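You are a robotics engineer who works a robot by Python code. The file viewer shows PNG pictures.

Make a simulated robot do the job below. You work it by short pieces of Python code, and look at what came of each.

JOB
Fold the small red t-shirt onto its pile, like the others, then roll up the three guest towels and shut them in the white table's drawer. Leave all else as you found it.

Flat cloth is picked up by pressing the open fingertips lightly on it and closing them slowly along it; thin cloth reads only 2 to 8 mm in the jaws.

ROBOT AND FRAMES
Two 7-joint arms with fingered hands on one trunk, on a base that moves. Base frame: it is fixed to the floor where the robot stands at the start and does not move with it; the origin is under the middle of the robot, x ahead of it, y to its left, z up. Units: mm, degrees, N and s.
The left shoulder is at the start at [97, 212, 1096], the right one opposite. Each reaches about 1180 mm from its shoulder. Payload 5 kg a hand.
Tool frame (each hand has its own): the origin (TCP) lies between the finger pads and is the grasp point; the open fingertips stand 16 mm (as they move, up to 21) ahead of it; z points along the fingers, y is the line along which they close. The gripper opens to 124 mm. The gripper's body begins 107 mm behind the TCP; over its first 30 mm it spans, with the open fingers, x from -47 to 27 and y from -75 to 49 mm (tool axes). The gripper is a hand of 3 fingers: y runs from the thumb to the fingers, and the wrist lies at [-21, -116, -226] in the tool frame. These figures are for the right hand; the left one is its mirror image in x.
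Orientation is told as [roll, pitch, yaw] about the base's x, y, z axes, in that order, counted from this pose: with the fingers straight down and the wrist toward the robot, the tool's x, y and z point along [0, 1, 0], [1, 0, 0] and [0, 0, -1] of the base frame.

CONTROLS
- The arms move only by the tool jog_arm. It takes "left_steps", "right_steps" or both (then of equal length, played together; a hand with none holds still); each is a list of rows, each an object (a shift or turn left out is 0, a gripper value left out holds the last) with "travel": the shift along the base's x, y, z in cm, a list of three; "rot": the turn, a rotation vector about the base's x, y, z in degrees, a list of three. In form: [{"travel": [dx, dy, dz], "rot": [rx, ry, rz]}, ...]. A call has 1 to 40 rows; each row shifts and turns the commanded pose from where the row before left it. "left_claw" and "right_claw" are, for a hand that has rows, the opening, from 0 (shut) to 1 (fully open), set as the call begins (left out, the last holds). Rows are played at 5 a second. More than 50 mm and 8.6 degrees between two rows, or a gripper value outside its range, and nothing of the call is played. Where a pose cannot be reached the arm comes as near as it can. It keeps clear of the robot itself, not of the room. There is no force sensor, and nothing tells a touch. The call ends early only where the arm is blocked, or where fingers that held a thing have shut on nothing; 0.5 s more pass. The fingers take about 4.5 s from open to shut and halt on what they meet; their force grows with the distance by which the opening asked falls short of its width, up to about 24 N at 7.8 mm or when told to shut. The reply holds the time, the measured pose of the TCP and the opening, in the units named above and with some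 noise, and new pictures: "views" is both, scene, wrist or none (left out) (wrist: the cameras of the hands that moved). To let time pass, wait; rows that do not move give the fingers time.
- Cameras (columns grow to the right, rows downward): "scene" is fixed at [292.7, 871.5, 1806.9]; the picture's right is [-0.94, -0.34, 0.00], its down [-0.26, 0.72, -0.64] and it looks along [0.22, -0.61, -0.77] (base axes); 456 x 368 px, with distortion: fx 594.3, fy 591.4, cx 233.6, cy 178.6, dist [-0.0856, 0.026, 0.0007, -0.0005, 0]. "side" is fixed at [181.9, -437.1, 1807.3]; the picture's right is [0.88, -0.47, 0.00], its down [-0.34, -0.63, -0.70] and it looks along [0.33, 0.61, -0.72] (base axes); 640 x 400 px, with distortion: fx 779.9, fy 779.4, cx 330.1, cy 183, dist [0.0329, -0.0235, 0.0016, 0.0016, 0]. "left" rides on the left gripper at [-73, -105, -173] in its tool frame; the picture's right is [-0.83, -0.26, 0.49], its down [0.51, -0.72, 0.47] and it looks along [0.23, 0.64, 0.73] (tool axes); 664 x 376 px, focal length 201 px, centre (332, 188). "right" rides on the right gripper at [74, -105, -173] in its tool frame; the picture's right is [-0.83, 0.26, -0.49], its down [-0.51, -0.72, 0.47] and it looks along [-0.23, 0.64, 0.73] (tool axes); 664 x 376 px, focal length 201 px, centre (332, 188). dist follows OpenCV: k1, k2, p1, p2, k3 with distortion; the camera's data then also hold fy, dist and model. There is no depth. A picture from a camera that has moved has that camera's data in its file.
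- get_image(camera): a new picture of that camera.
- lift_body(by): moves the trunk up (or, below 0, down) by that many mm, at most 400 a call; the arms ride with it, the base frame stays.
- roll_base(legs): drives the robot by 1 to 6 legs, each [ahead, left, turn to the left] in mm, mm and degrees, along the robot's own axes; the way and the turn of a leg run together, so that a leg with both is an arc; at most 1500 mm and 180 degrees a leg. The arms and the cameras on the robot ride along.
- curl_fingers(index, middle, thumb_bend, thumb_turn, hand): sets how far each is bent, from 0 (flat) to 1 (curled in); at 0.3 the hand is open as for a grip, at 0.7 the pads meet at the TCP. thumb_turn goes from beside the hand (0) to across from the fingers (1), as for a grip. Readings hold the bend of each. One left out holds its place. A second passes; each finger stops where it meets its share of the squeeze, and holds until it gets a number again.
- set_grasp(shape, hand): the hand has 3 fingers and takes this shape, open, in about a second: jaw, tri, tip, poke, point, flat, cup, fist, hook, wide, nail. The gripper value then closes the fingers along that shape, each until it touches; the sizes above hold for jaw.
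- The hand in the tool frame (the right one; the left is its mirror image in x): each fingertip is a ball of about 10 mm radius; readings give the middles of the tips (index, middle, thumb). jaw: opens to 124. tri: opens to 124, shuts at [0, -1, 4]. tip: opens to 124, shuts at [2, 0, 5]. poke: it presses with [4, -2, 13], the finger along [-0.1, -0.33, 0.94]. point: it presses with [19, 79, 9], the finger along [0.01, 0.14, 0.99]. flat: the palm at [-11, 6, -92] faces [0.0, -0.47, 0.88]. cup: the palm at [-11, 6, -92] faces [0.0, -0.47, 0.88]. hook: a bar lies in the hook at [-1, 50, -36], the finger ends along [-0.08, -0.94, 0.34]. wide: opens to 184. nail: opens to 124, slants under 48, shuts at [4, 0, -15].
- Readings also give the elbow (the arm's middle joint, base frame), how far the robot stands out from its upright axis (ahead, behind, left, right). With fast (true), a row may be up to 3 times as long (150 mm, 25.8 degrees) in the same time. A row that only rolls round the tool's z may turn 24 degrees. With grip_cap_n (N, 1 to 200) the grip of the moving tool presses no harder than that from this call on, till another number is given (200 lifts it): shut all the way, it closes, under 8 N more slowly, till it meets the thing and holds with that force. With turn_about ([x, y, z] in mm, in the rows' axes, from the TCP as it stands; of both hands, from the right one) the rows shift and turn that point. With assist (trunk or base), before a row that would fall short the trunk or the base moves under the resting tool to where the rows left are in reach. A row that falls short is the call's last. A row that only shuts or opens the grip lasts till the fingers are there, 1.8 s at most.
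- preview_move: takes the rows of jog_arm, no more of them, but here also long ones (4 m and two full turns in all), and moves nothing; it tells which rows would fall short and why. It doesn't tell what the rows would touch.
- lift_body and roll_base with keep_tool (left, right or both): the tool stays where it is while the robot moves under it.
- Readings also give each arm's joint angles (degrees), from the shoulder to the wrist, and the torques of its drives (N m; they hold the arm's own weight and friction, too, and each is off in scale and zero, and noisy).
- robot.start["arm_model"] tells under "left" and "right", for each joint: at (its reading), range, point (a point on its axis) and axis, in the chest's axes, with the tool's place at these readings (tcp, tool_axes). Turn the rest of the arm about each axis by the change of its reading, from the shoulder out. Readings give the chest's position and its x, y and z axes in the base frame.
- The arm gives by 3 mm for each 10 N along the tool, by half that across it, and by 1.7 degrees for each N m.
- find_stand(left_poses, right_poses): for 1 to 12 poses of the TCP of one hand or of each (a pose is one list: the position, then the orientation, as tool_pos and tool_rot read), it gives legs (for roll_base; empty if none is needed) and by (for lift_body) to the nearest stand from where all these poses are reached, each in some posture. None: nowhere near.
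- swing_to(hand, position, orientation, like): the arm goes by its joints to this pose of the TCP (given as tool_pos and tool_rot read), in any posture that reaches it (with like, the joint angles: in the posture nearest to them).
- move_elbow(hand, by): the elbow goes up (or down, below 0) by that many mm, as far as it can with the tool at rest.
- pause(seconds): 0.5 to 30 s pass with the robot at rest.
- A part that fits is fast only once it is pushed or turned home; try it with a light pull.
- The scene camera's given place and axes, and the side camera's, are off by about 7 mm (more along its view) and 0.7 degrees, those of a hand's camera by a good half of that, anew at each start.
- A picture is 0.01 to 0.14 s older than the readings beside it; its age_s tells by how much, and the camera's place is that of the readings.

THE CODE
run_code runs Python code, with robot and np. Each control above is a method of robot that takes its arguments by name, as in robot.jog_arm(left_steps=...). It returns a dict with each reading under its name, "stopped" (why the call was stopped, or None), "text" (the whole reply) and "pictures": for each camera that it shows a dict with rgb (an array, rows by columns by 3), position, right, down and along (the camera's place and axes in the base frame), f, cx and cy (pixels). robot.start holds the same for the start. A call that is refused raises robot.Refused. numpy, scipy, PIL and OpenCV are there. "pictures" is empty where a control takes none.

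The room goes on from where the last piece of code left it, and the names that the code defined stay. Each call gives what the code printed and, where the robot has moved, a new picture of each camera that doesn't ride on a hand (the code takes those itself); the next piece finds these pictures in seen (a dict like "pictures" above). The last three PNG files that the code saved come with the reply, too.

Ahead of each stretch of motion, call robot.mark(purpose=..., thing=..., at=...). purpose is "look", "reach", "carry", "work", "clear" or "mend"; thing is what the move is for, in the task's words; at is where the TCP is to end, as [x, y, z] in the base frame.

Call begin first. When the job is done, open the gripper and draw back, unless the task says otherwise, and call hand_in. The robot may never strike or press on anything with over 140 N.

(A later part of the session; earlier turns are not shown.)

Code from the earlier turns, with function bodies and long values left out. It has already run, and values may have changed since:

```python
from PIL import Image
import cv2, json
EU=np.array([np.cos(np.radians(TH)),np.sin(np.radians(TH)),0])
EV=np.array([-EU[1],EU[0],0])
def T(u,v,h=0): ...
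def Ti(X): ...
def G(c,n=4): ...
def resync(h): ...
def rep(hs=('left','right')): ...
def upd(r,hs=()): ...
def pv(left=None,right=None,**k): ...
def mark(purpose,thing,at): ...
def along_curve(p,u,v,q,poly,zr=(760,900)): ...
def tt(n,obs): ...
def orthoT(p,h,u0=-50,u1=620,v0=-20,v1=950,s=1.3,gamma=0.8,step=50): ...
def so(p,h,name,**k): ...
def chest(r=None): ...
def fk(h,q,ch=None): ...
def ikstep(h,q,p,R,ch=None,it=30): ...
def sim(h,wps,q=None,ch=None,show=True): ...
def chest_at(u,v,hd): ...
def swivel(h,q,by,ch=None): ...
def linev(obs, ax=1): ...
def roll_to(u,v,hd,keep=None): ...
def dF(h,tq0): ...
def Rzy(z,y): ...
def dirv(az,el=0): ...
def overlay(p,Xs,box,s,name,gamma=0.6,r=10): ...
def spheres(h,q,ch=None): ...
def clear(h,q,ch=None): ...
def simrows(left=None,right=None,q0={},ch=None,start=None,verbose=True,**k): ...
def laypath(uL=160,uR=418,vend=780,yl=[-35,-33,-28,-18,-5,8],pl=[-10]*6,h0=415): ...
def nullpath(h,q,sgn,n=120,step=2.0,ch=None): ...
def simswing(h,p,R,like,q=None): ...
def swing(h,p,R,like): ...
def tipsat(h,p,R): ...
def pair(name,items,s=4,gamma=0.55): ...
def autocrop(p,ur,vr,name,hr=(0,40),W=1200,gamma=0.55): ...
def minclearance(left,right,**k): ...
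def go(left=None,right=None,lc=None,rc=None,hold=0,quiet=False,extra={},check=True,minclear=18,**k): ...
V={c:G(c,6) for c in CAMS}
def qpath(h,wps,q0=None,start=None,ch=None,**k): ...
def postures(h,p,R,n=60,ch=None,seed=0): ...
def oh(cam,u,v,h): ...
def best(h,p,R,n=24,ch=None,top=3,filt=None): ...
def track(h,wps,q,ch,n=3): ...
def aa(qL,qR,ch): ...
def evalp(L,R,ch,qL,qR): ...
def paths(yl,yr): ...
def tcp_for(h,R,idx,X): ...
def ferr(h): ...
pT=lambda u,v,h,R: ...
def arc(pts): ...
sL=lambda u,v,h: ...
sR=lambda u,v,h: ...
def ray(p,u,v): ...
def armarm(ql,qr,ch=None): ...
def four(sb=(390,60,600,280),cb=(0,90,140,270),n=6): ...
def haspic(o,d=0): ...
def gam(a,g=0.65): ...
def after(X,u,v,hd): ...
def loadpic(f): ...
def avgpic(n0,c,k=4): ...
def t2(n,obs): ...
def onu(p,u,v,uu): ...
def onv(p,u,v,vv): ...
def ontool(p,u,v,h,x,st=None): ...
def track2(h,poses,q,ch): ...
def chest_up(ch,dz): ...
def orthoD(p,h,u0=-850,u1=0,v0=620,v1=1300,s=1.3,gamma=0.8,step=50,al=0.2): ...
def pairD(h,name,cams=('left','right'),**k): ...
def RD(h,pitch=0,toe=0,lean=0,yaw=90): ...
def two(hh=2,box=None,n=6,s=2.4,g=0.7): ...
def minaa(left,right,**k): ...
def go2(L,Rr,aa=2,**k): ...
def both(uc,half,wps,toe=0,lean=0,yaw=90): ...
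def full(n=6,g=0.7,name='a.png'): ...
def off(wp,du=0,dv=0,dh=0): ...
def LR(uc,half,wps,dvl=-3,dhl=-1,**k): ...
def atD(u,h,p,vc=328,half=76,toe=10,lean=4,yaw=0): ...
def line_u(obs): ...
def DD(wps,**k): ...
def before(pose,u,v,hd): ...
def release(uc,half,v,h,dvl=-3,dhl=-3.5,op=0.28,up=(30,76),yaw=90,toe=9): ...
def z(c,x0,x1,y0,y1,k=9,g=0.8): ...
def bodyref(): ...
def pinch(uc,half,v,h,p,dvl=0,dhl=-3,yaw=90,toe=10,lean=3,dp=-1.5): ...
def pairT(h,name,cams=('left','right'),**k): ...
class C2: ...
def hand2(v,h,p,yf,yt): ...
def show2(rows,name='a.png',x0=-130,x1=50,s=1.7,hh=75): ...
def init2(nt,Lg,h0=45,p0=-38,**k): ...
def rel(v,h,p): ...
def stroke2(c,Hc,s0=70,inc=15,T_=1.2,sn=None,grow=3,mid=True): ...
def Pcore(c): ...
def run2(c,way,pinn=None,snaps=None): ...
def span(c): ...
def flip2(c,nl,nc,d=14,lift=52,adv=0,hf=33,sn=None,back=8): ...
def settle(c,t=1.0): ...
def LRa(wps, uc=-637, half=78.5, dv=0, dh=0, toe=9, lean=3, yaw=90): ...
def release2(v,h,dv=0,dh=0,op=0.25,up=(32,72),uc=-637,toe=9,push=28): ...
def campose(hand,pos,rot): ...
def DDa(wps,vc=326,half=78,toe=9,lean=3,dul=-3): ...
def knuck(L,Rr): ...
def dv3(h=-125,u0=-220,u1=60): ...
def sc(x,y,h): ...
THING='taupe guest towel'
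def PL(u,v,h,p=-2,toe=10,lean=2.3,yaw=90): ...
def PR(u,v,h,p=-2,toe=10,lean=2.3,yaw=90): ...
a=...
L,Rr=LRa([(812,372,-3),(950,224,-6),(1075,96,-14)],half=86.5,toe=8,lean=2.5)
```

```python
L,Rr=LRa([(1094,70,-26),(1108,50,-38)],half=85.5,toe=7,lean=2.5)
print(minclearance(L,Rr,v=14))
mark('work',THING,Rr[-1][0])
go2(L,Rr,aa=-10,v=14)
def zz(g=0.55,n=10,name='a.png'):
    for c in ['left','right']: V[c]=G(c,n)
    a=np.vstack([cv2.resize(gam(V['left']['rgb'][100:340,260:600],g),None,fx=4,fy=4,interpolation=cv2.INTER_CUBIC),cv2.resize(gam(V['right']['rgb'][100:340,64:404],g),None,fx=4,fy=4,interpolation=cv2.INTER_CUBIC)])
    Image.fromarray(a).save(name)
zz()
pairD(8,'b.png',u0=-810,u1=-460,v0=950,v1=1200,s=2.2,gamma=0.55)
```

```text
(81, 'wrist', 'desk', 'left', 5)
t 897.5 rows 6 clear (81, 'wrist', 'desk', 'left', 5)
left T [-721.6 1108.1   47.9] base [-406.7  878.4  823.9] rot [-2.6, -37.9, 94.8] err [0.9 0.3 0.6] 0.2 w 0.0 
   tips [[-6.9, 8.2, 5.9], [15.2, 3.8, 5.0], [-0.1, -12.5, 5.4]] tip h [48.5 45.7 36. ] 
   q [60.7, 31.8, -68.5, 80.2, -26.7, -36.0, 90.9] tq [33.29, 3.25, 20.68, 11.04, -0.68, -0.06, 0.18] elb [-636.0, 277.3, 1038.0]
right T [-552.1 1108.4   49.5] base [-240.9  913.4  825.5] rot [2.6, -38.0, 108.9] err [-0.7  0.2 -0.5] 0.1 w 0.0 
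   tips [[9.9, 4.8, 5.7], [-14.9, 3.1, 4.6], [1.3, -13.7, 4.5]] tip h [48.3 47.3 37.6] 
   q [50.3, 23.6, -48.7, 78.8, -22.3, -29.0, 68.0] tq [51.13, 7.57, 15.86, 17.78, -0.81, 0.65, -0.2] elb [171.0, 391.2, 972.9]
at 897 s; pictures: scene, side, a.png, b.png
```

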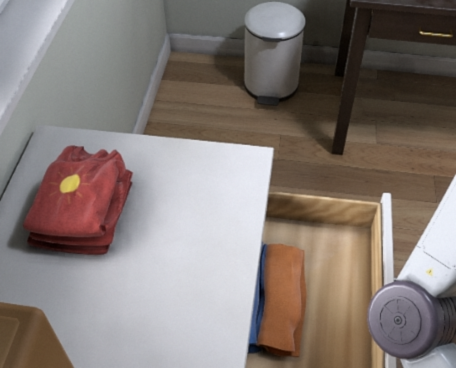

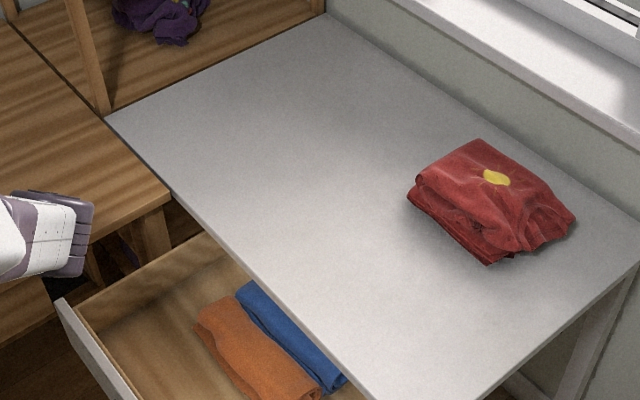

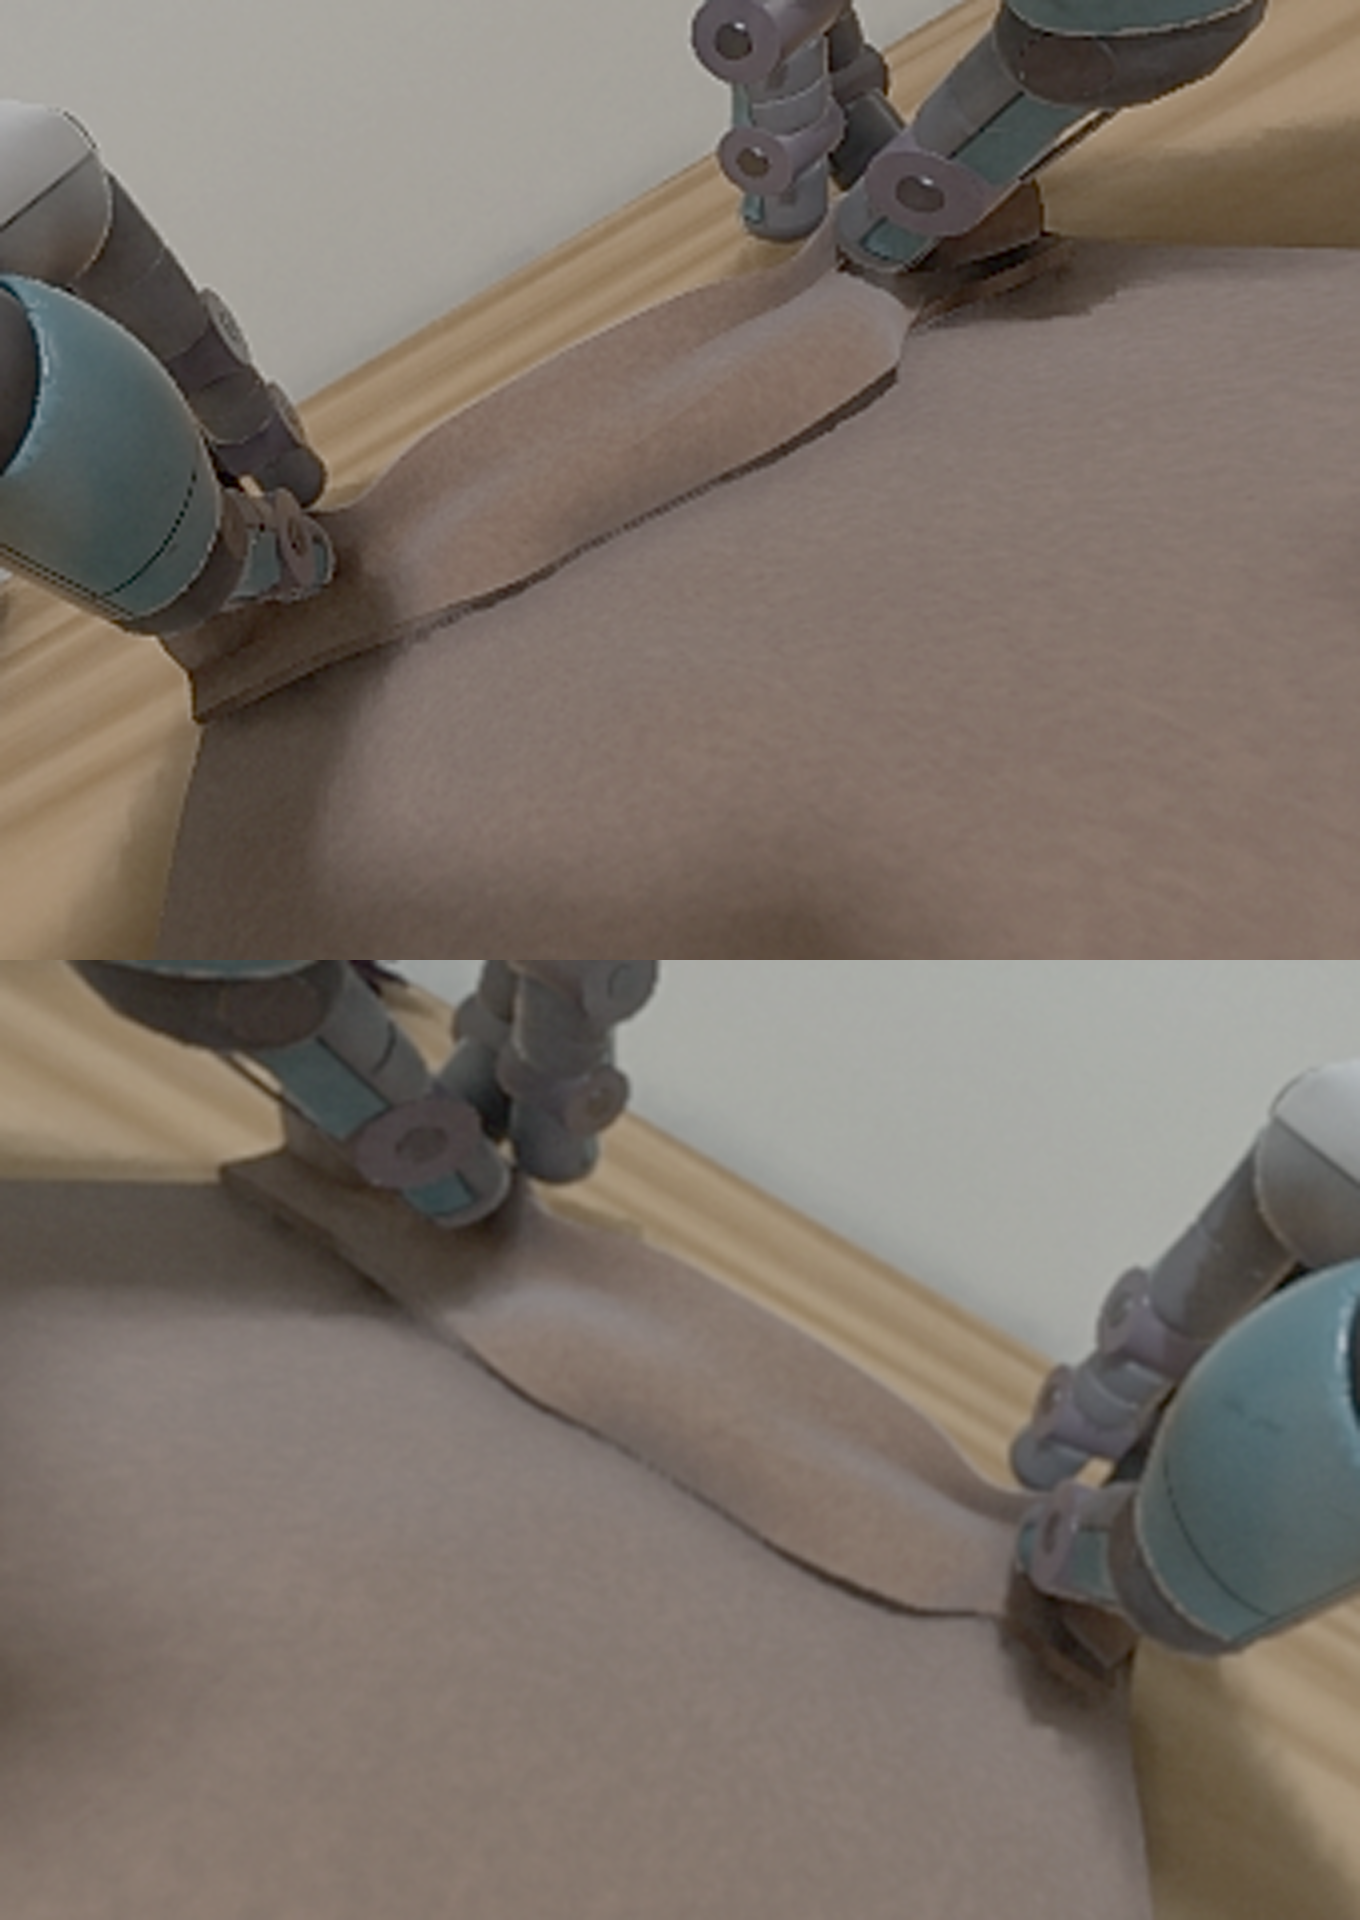

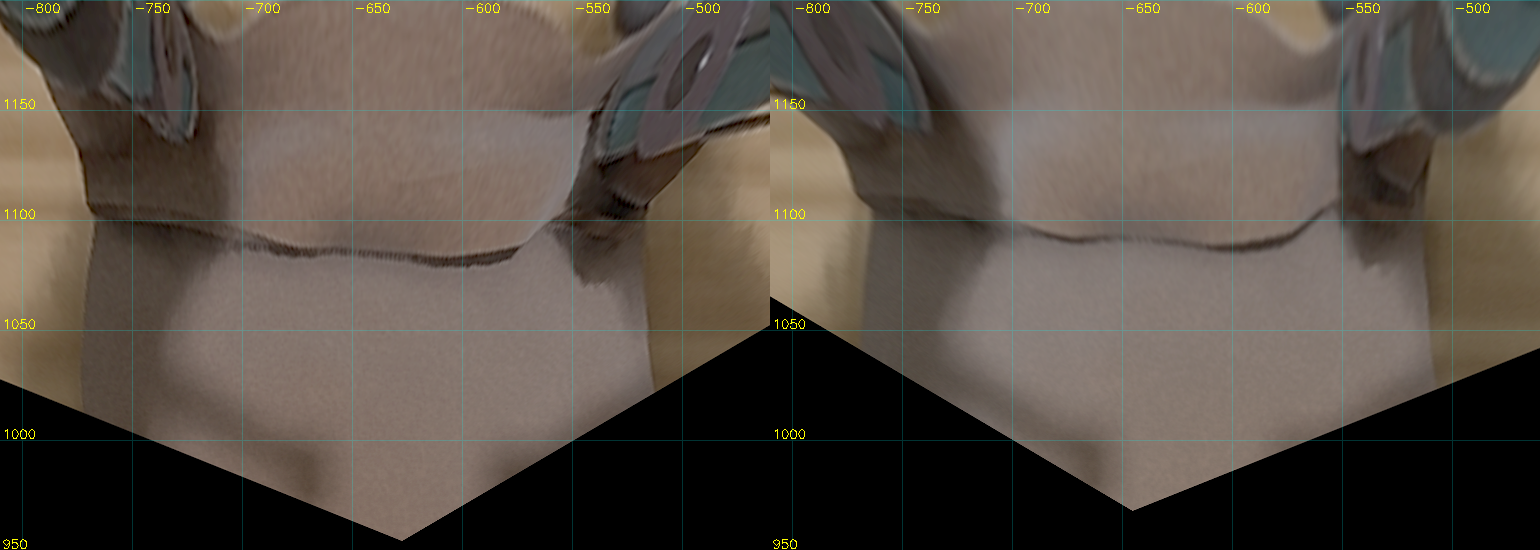

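```python
def rayv(cam,px,py,vs):
    o,d=ray(V[cam],px,py);o=Ti(o);d=np.array([d@EU,d@EV,d[2]])
    return [(o+d*(v-o[1])/d[1]).round(0).tolist() for v in vs]
def zL(x,y,vs): return rayv('left',260+x/4-0.375,100+y/4-0.375,vs)
def zR(x,y,vs): return rayv('right',64+x/4-0.375,100+(y-960)/4-0.375,vs)
print('cam',Ti(V['left']['position']).round(0),Ti(V['right']['position']).round(0))
for nm,x,y in [('sil mid',560,352),('sil l',420,440),('sil r',720,285),('shine mid',600,420),('edge mid',650,515),('edge l',300,672),('edge r',890,375)]:
    print(nm,zL(x,y,[1075,1090,1108,1125,1140]))
```

```text
cam [-680.  909.  120.] [-593.  922.  122.]
sil mid [[-643.0, 1075.0, 58.0], [-640.0, 1090.0, 52.0], [-636.0, 1108.0, 46.0], [-632.0, 1125.0, 39.0], [-628.0, 1140.0, 34.0]]
sil l [[-678.0, 1075.0, 57.0], [-678.0, 1090.0, 51.0], [-678.0, 1108.0, 44.0], [-678.0, 1125.0, 38.0], [-677.0, 1140.0, 32.0]]
sil r [[-607.0, 1075.0, 53.0], [-601.0, 1090.0, 47.0], [-593.0, 1108.0, 39.0], [-585.0, 1125.0, 32.0], [-579.0, 1140.0, 26.0]]
shine mid [[-642.0, 1075.0, 40.0], [-639.0, 1090.0, 33.0], [-635.0, 1108.0, 24.0], [-631.0, 1125.0, 16.0], [-628.0, 1140.0, 8.0]]
edge mid [[-643.0, 1075.0, 14.0], [-639.0, 1090.0, 5.0], [-635.0, 1108.0, -7.0], [-631.0, 1125.0, -18.0], [-628.0, 1140.0, -28.0]]
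edge l [[-729.0, 1075.0, 23.0], [-733.0, 1090.0, 14.0], [-739.0, 1108.0, 4.0], [-744.0, 1125.0, -6.0], [-748.0, 1140.0, -15.0]]
edge r [[-583.0, 1075.0, 15.0], [-574.0, 1090.0, 5.0], [-564.0, 1108.0, -6.0], [-554.0, 1125.0, -17.0], [-545.0, 1140.0, -26.0]]
at 897 s; pictures: none, as the robot has not moved
```

```python
v0=1108
L,Rr=LRa([(v0-20,50.5,-38),(v0-39,49,-38),(v0-56,44.5,-36),(v0-69,39.5,-33)],half=85.5,toe=7,lean=2.5)
mark('work',THING,Rr[-1][0])
go2(L,Rr,aa=-10,v=9)
zz()
pairD(8,'b.png',u0=-810,u1=-460,v0=900,v1=1170,s=2.2,gamma=0.55)
```

```text
t 900.0 rows 10 clear (80, 'fore', 'desk', 'right', 4)
left T [-721.2 1039.    37.4] base [-392.1  810.8  813.4] rot [-2.8, -32.8, 95.0] err [1.3 0.2 0.6] 0.3 w 0.0 
   tips [[-6.9, 8.2, 5.9], [15.2, 3.8, 5.0], [-0.7, -14.1, 4.9]] tip h [37.2 34.6 25.7] 
   q [58.9, 36.6, -70.7, 91.1, -19.3, -42.9, 86.4] tq [31.37, 5.78, 21.02, 10.64, -0.71, 0.28, 0.13] elb [-665.1, 246.0, 1041.0]
right T [-552.  1039.6   38.6] base [-226.7  846.1  814.6] rot [2.6, -33.1, 108.6] err [-0.7  0.5 -0.9] 0.2 w 0.0 
   tips [[9.9, 4.8, 5.7], [-14.3, 2.9, 4.2], [1.3, -13.7, 4.5]] tip h [36.8 36.1 27.4] 
   q [46.9, 28.7, -51.1, 89.9, -16.1, -37.4, 65.1] tq [47.13, 8.87, 15.91, 17.02, -0.76, 0.75, -0.38] elb [213.8, 366.8, 969.9]
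at 900 s; pictures: scene, side, a.png, b.png
```

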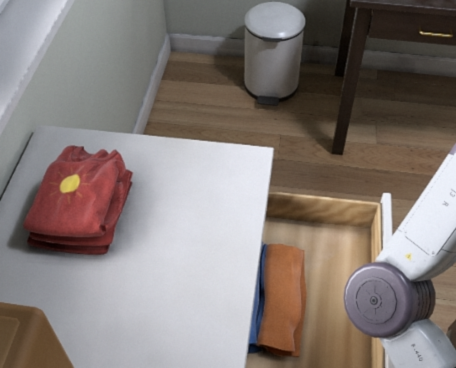

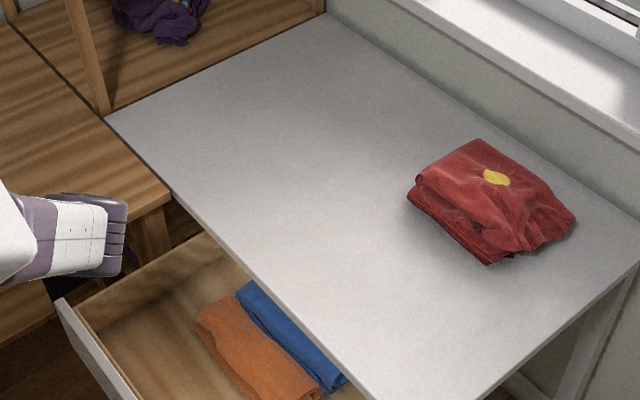

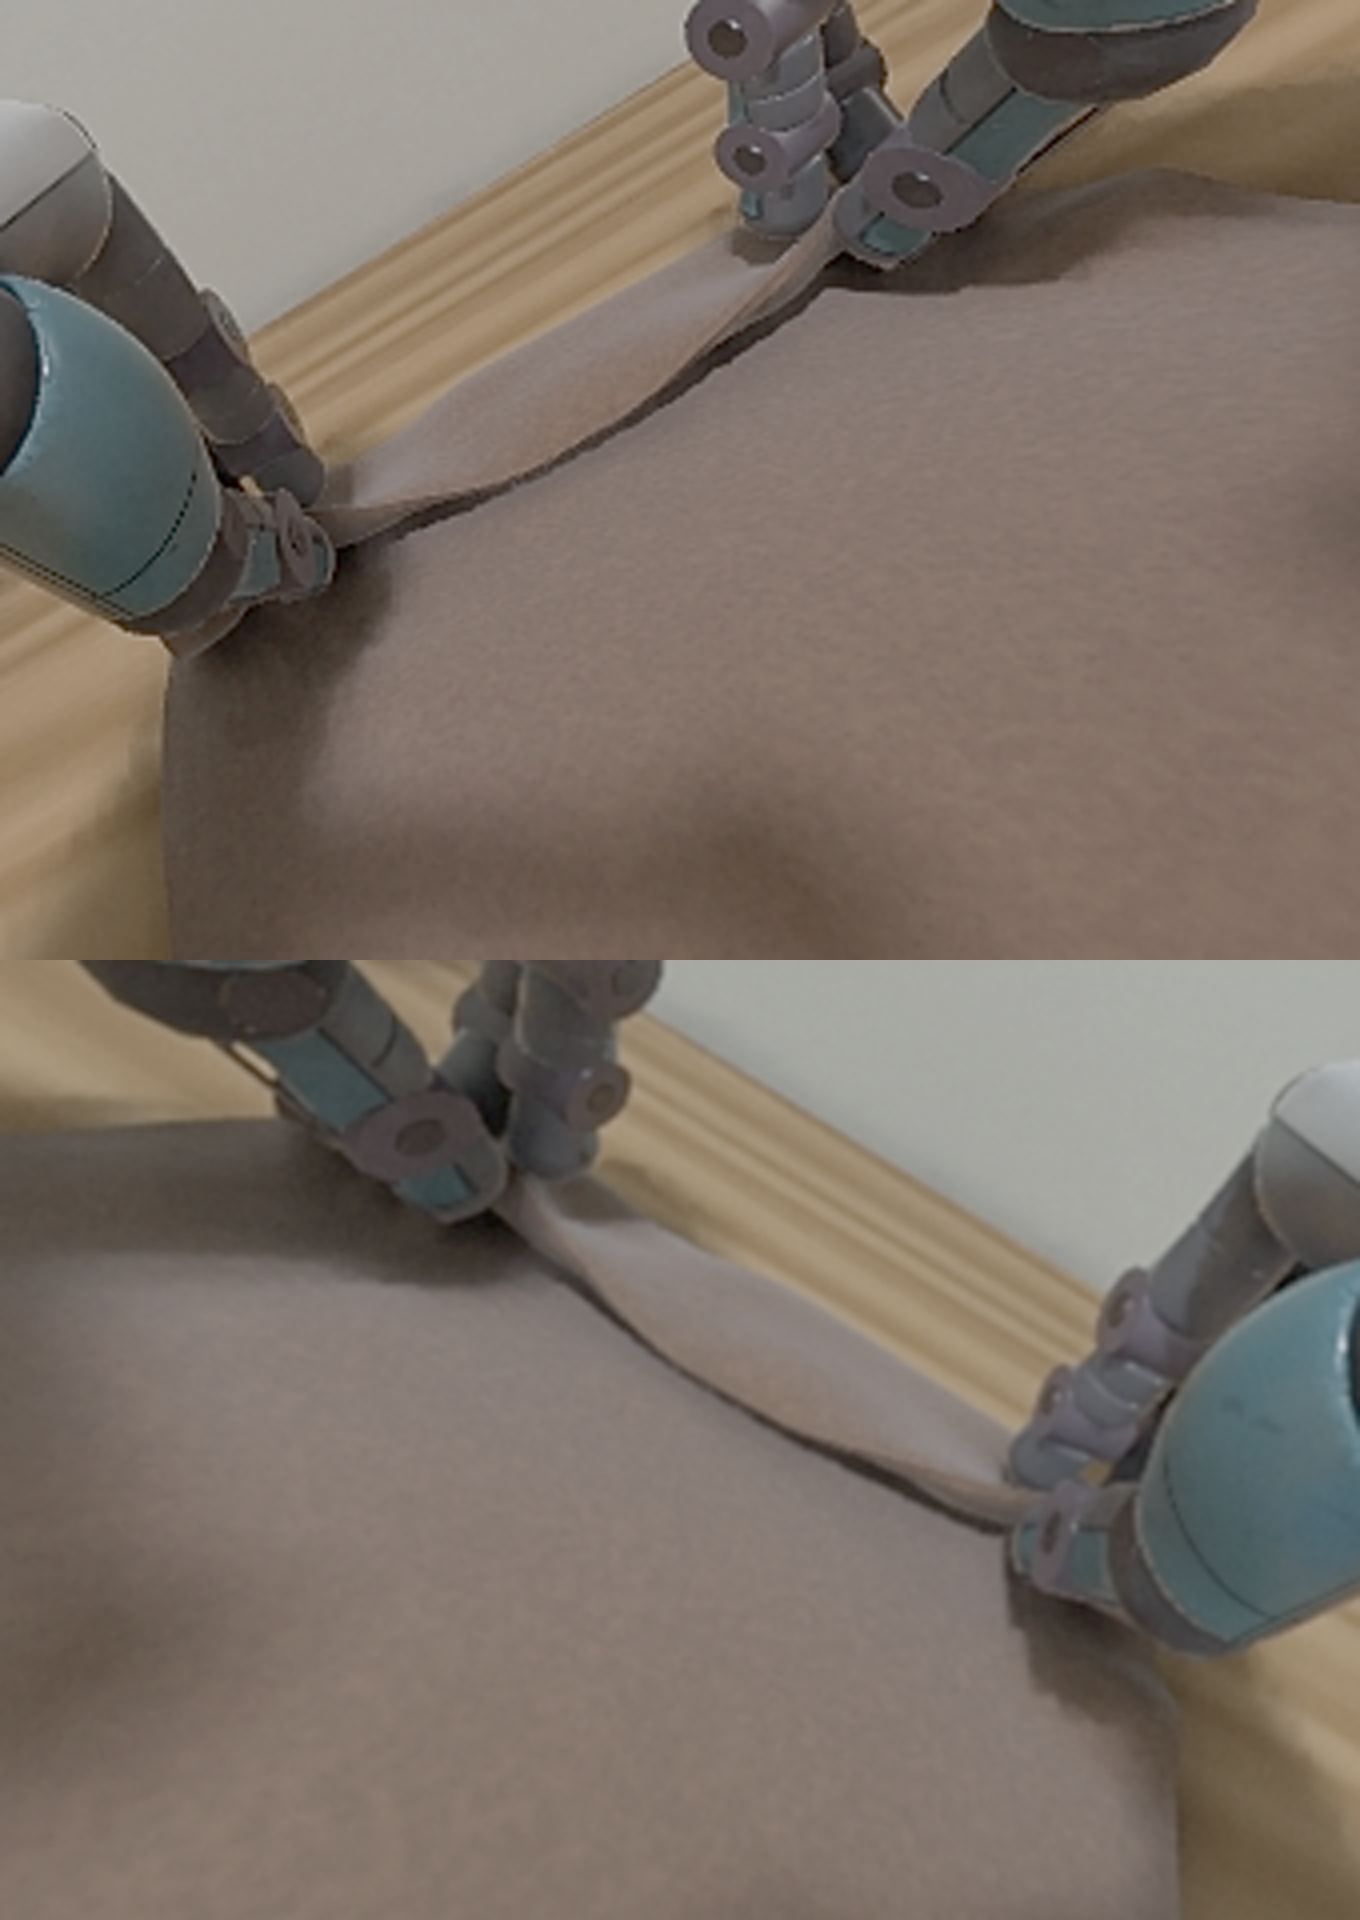

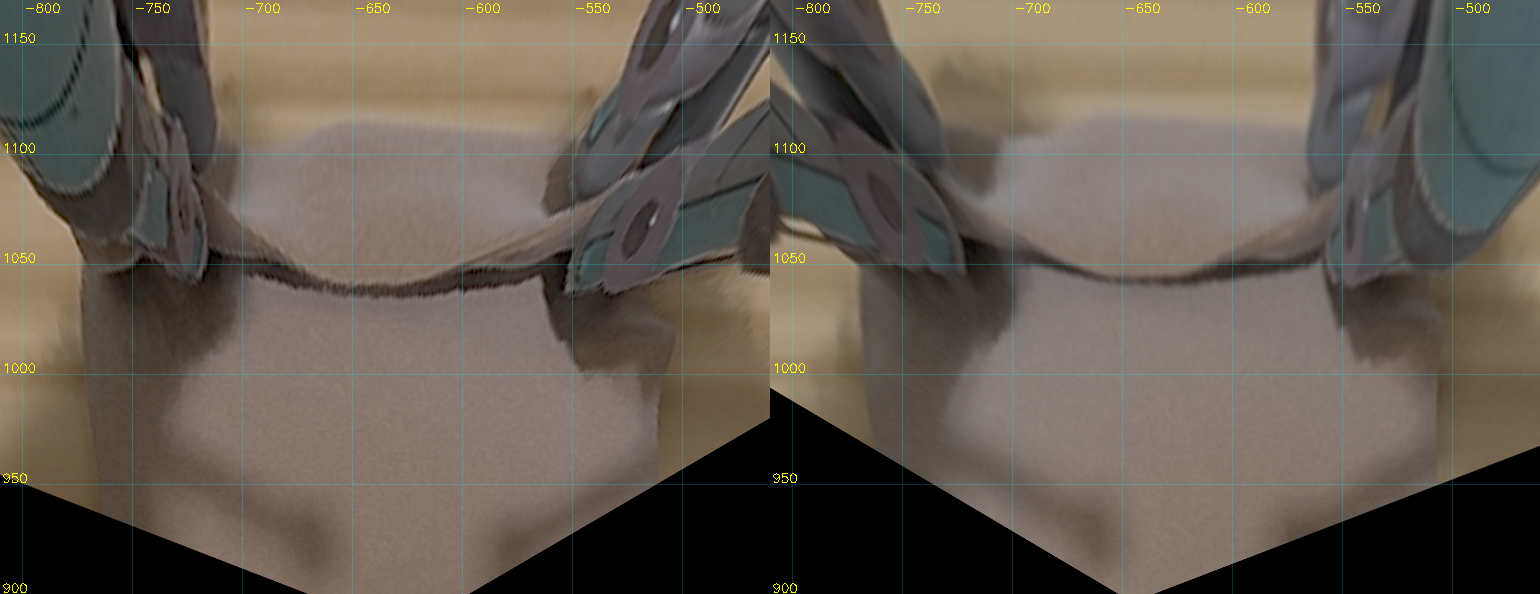

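```python
def release3(v,h,dv=0,dh=0,op=0.25,up=(32,72),uc=-637,toe=9,push=28,half=78.5,half2=78.5,lean=3):
    k=push/28
    wps=[(v-5*k,h,-24),(v-11*k,h,-16),(v-17*k,h,-9),(v-22*k,h,-4),(v-26*k,h,-1),(v-28*k,h+1,0)]
    L,Rr=LRa(wps,uc=uc,dv=dv,dh=dh,toe=toe,half=half,lean=lean)
    mark('work',THING,Rr[-1][0])
    go2(L,Rr,aa=-10,n=6,ease=False,lc=op,rc=op,quiet=True,v=9,w=8,minclear=12)
    L,Rr=LRa([(v-push,h+20,3,{'half':half}),(v-push+up[0],up[1],7)],uc=uc,dv=dv*0.7,toe=9.5,half=half2)
    mark('reach',THING,Rr[-1][0])
    go2(L,Rr,aa=-10,v=13)
release3(1039,37.5,op=0.27,push=29,half=85.5,half2=80,toe=7.5,up=(10,72),uc=-638)
zz()
pairD(18,'b.png',u0=-810,u1=-460,v0=880,v1=1150,s=2.2,gamma=0.55)
```

```text
t 904.1 rows 5 clear (94, 'hand', 'desk', 'left', 0)
left T [-716.6 1019.9   69.6] base [-383.7  793.1  845.6] rot [-2.7, 7.0, 92.4] err [1.4 0.2 0.3] 0.3 w 33.2 
   tips [[-8.1, 27.0, 5.3], [15.6, 25.8, 4.9], [0.1, -27.1, 3.9]] tip h [61.4 60.9 69. ] 
   q [81.4, 33.9, -82.0, 84.0, 48.9, -58.6, 50.3] tq [37.17, 2.26, 23.77, 5.33, -0.29, 0.98, 0.11] elb [-663.1, 347.0, 1158.9]
right T [-559.2 1019.6   71.4] base [-229.6  825.1  847.4] rot [3.0, 7.0, 111.4] err [-1.1 -0.6 -0.6] 0.1 w 33.8 
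   tips [[8.7, 25.6, 4.9], [-15.5, 26.6, 5.2], [0.6, -27.8, 2.6]] tip h [63.9 62.2 72.2] 
   q [68.8, 27.6, -61.0, 82.4, 40.5, -67.5, 38.1] tq [57.88, 7.32, 20.22, 13.37, -0.55, 0.98, -0.23] elb [180.9, 481.9, 1076.9]
at 904 s; pictures: scene, side, a.png, b.png
```

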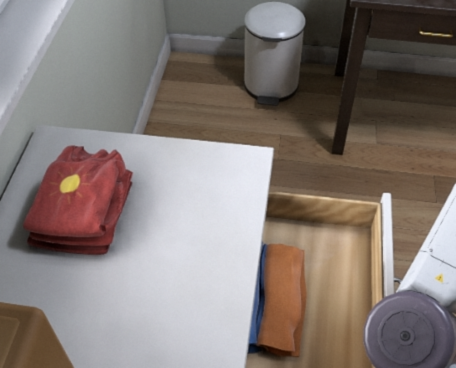

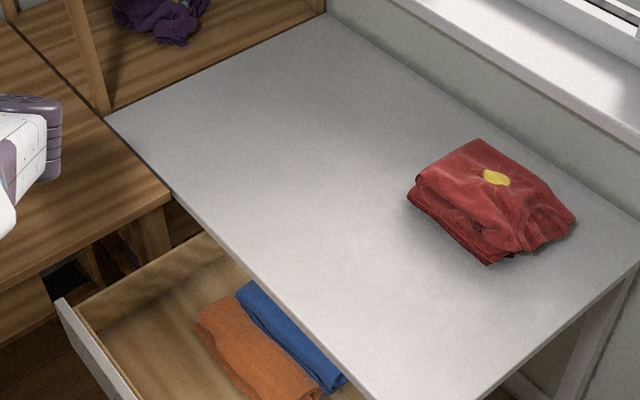

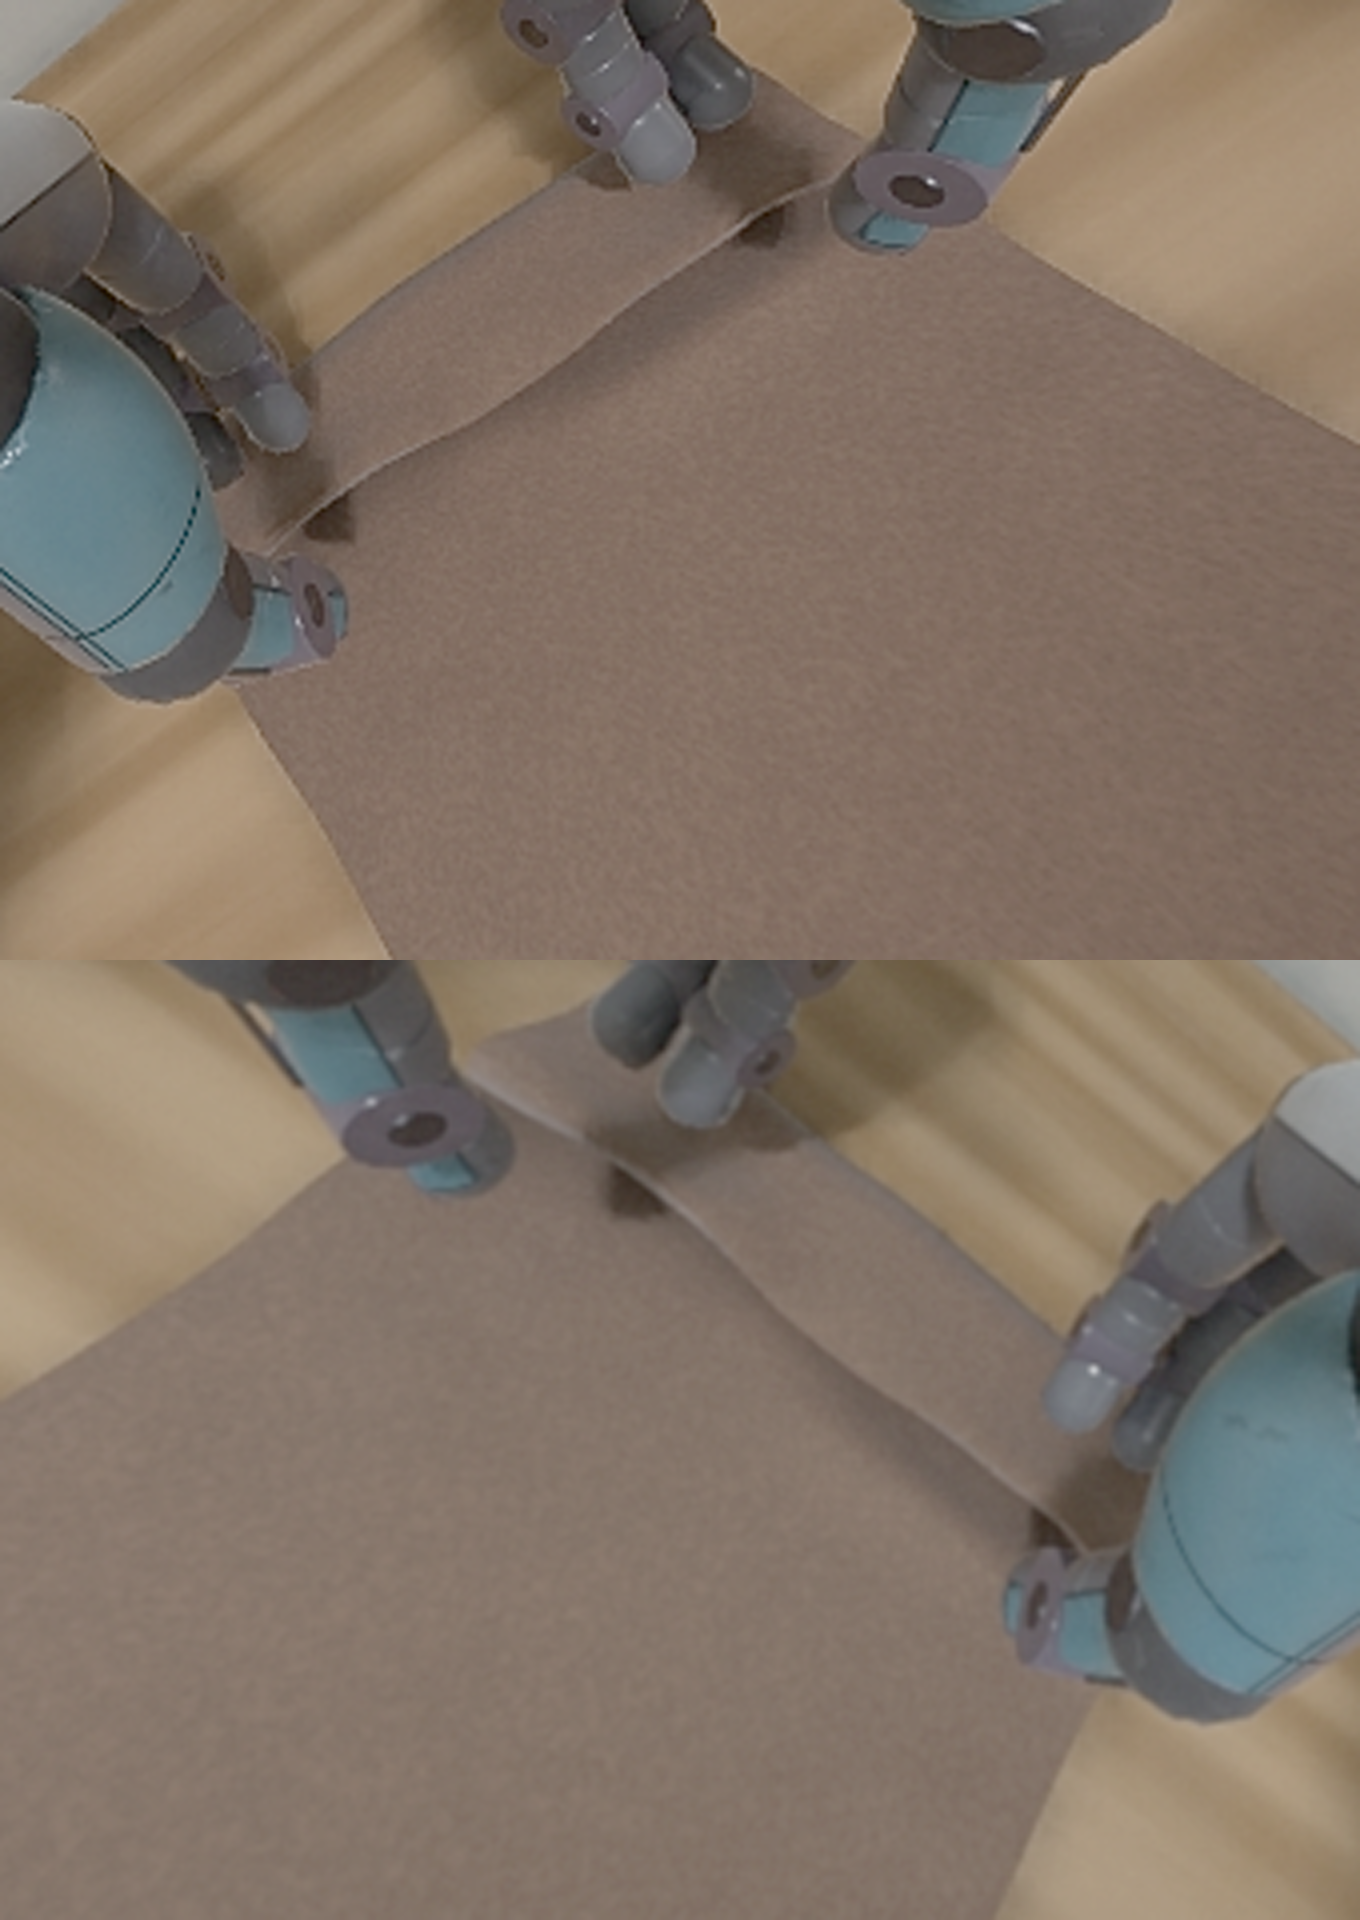

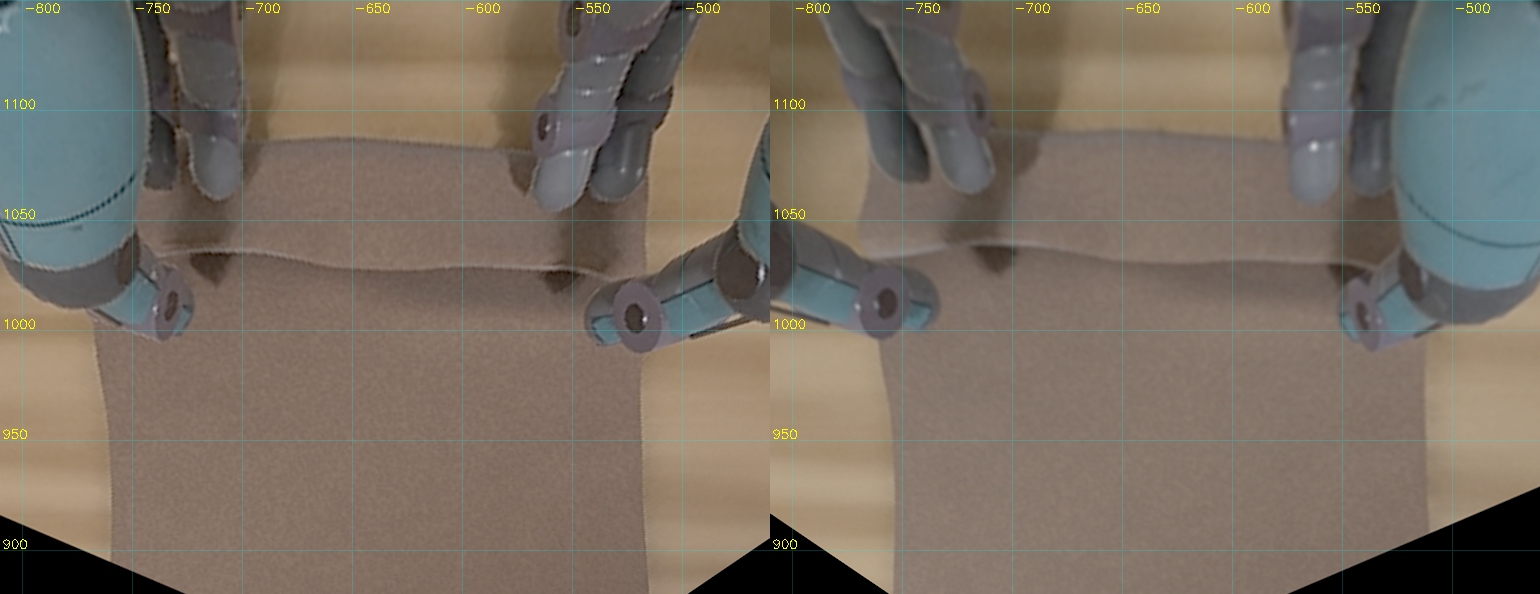

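```python
L,Rr=LRa([(1058,56,7),(1071,38,7),(1072,23.2,7)],uc=-640,dv=-2,toe=10)
mark('reach',THING,Rr[-1][0])
go2(L,Rr,aa=-10,v=12,lc=0.285,rc=0.285)
zz()
pairD(14,'b.png',u0=-810,u1=-460,v0=930,v1=1150,s=2.2,gamma=0.55)
```

```text
t 906.3 rows 9 clear (69, 'hand', 'desk', 'left', 8)
left T [-717.4 1071.8   21.3] base [-395.1  843.7  797.3] rot [-2.8, 7.2, 91.9] err [1.2 0.  0.8] 0.3 w 35.0 
   tips [[-8.1, 27.0, 5.3], [16.7, 27.2, 3.8], [0.3, -28.5, 3.7]] tip h [13.1 13.3 21.2] 
   q [80.5, 27.6, -82.5, 69.0, 52.2, -52.0, 42.4] tq [38.68, 2.12, 20.47, 3.95, -0.17, 0.73, 0.12] elb [-620.0, 373.9, 1143.1]
right T [-562.2 1070.3   24.4] base [-242.9  874.1  800.4] rot [3.0, 7.3, 111.9] err [-0.7  0.2  1.2] 0.3 w 35.6 
   tips [[8.1, 27.3, 5.4], [-15.5, 26.6, 5.2], [-0.1, -29.6, 3.5]] tip h [16.  15.1 24.7] 
   q [70.3, 21.7, -62.1, 67.5, 42.2, -60.2, 31.5] tq [58.92, 5.52, 16.63, 11.28, -0.43, 0.69, -0.32] elb [132.0, 493.9, 1076.1]
at 906 s; pictures: scene, side, a.png, b.png
```

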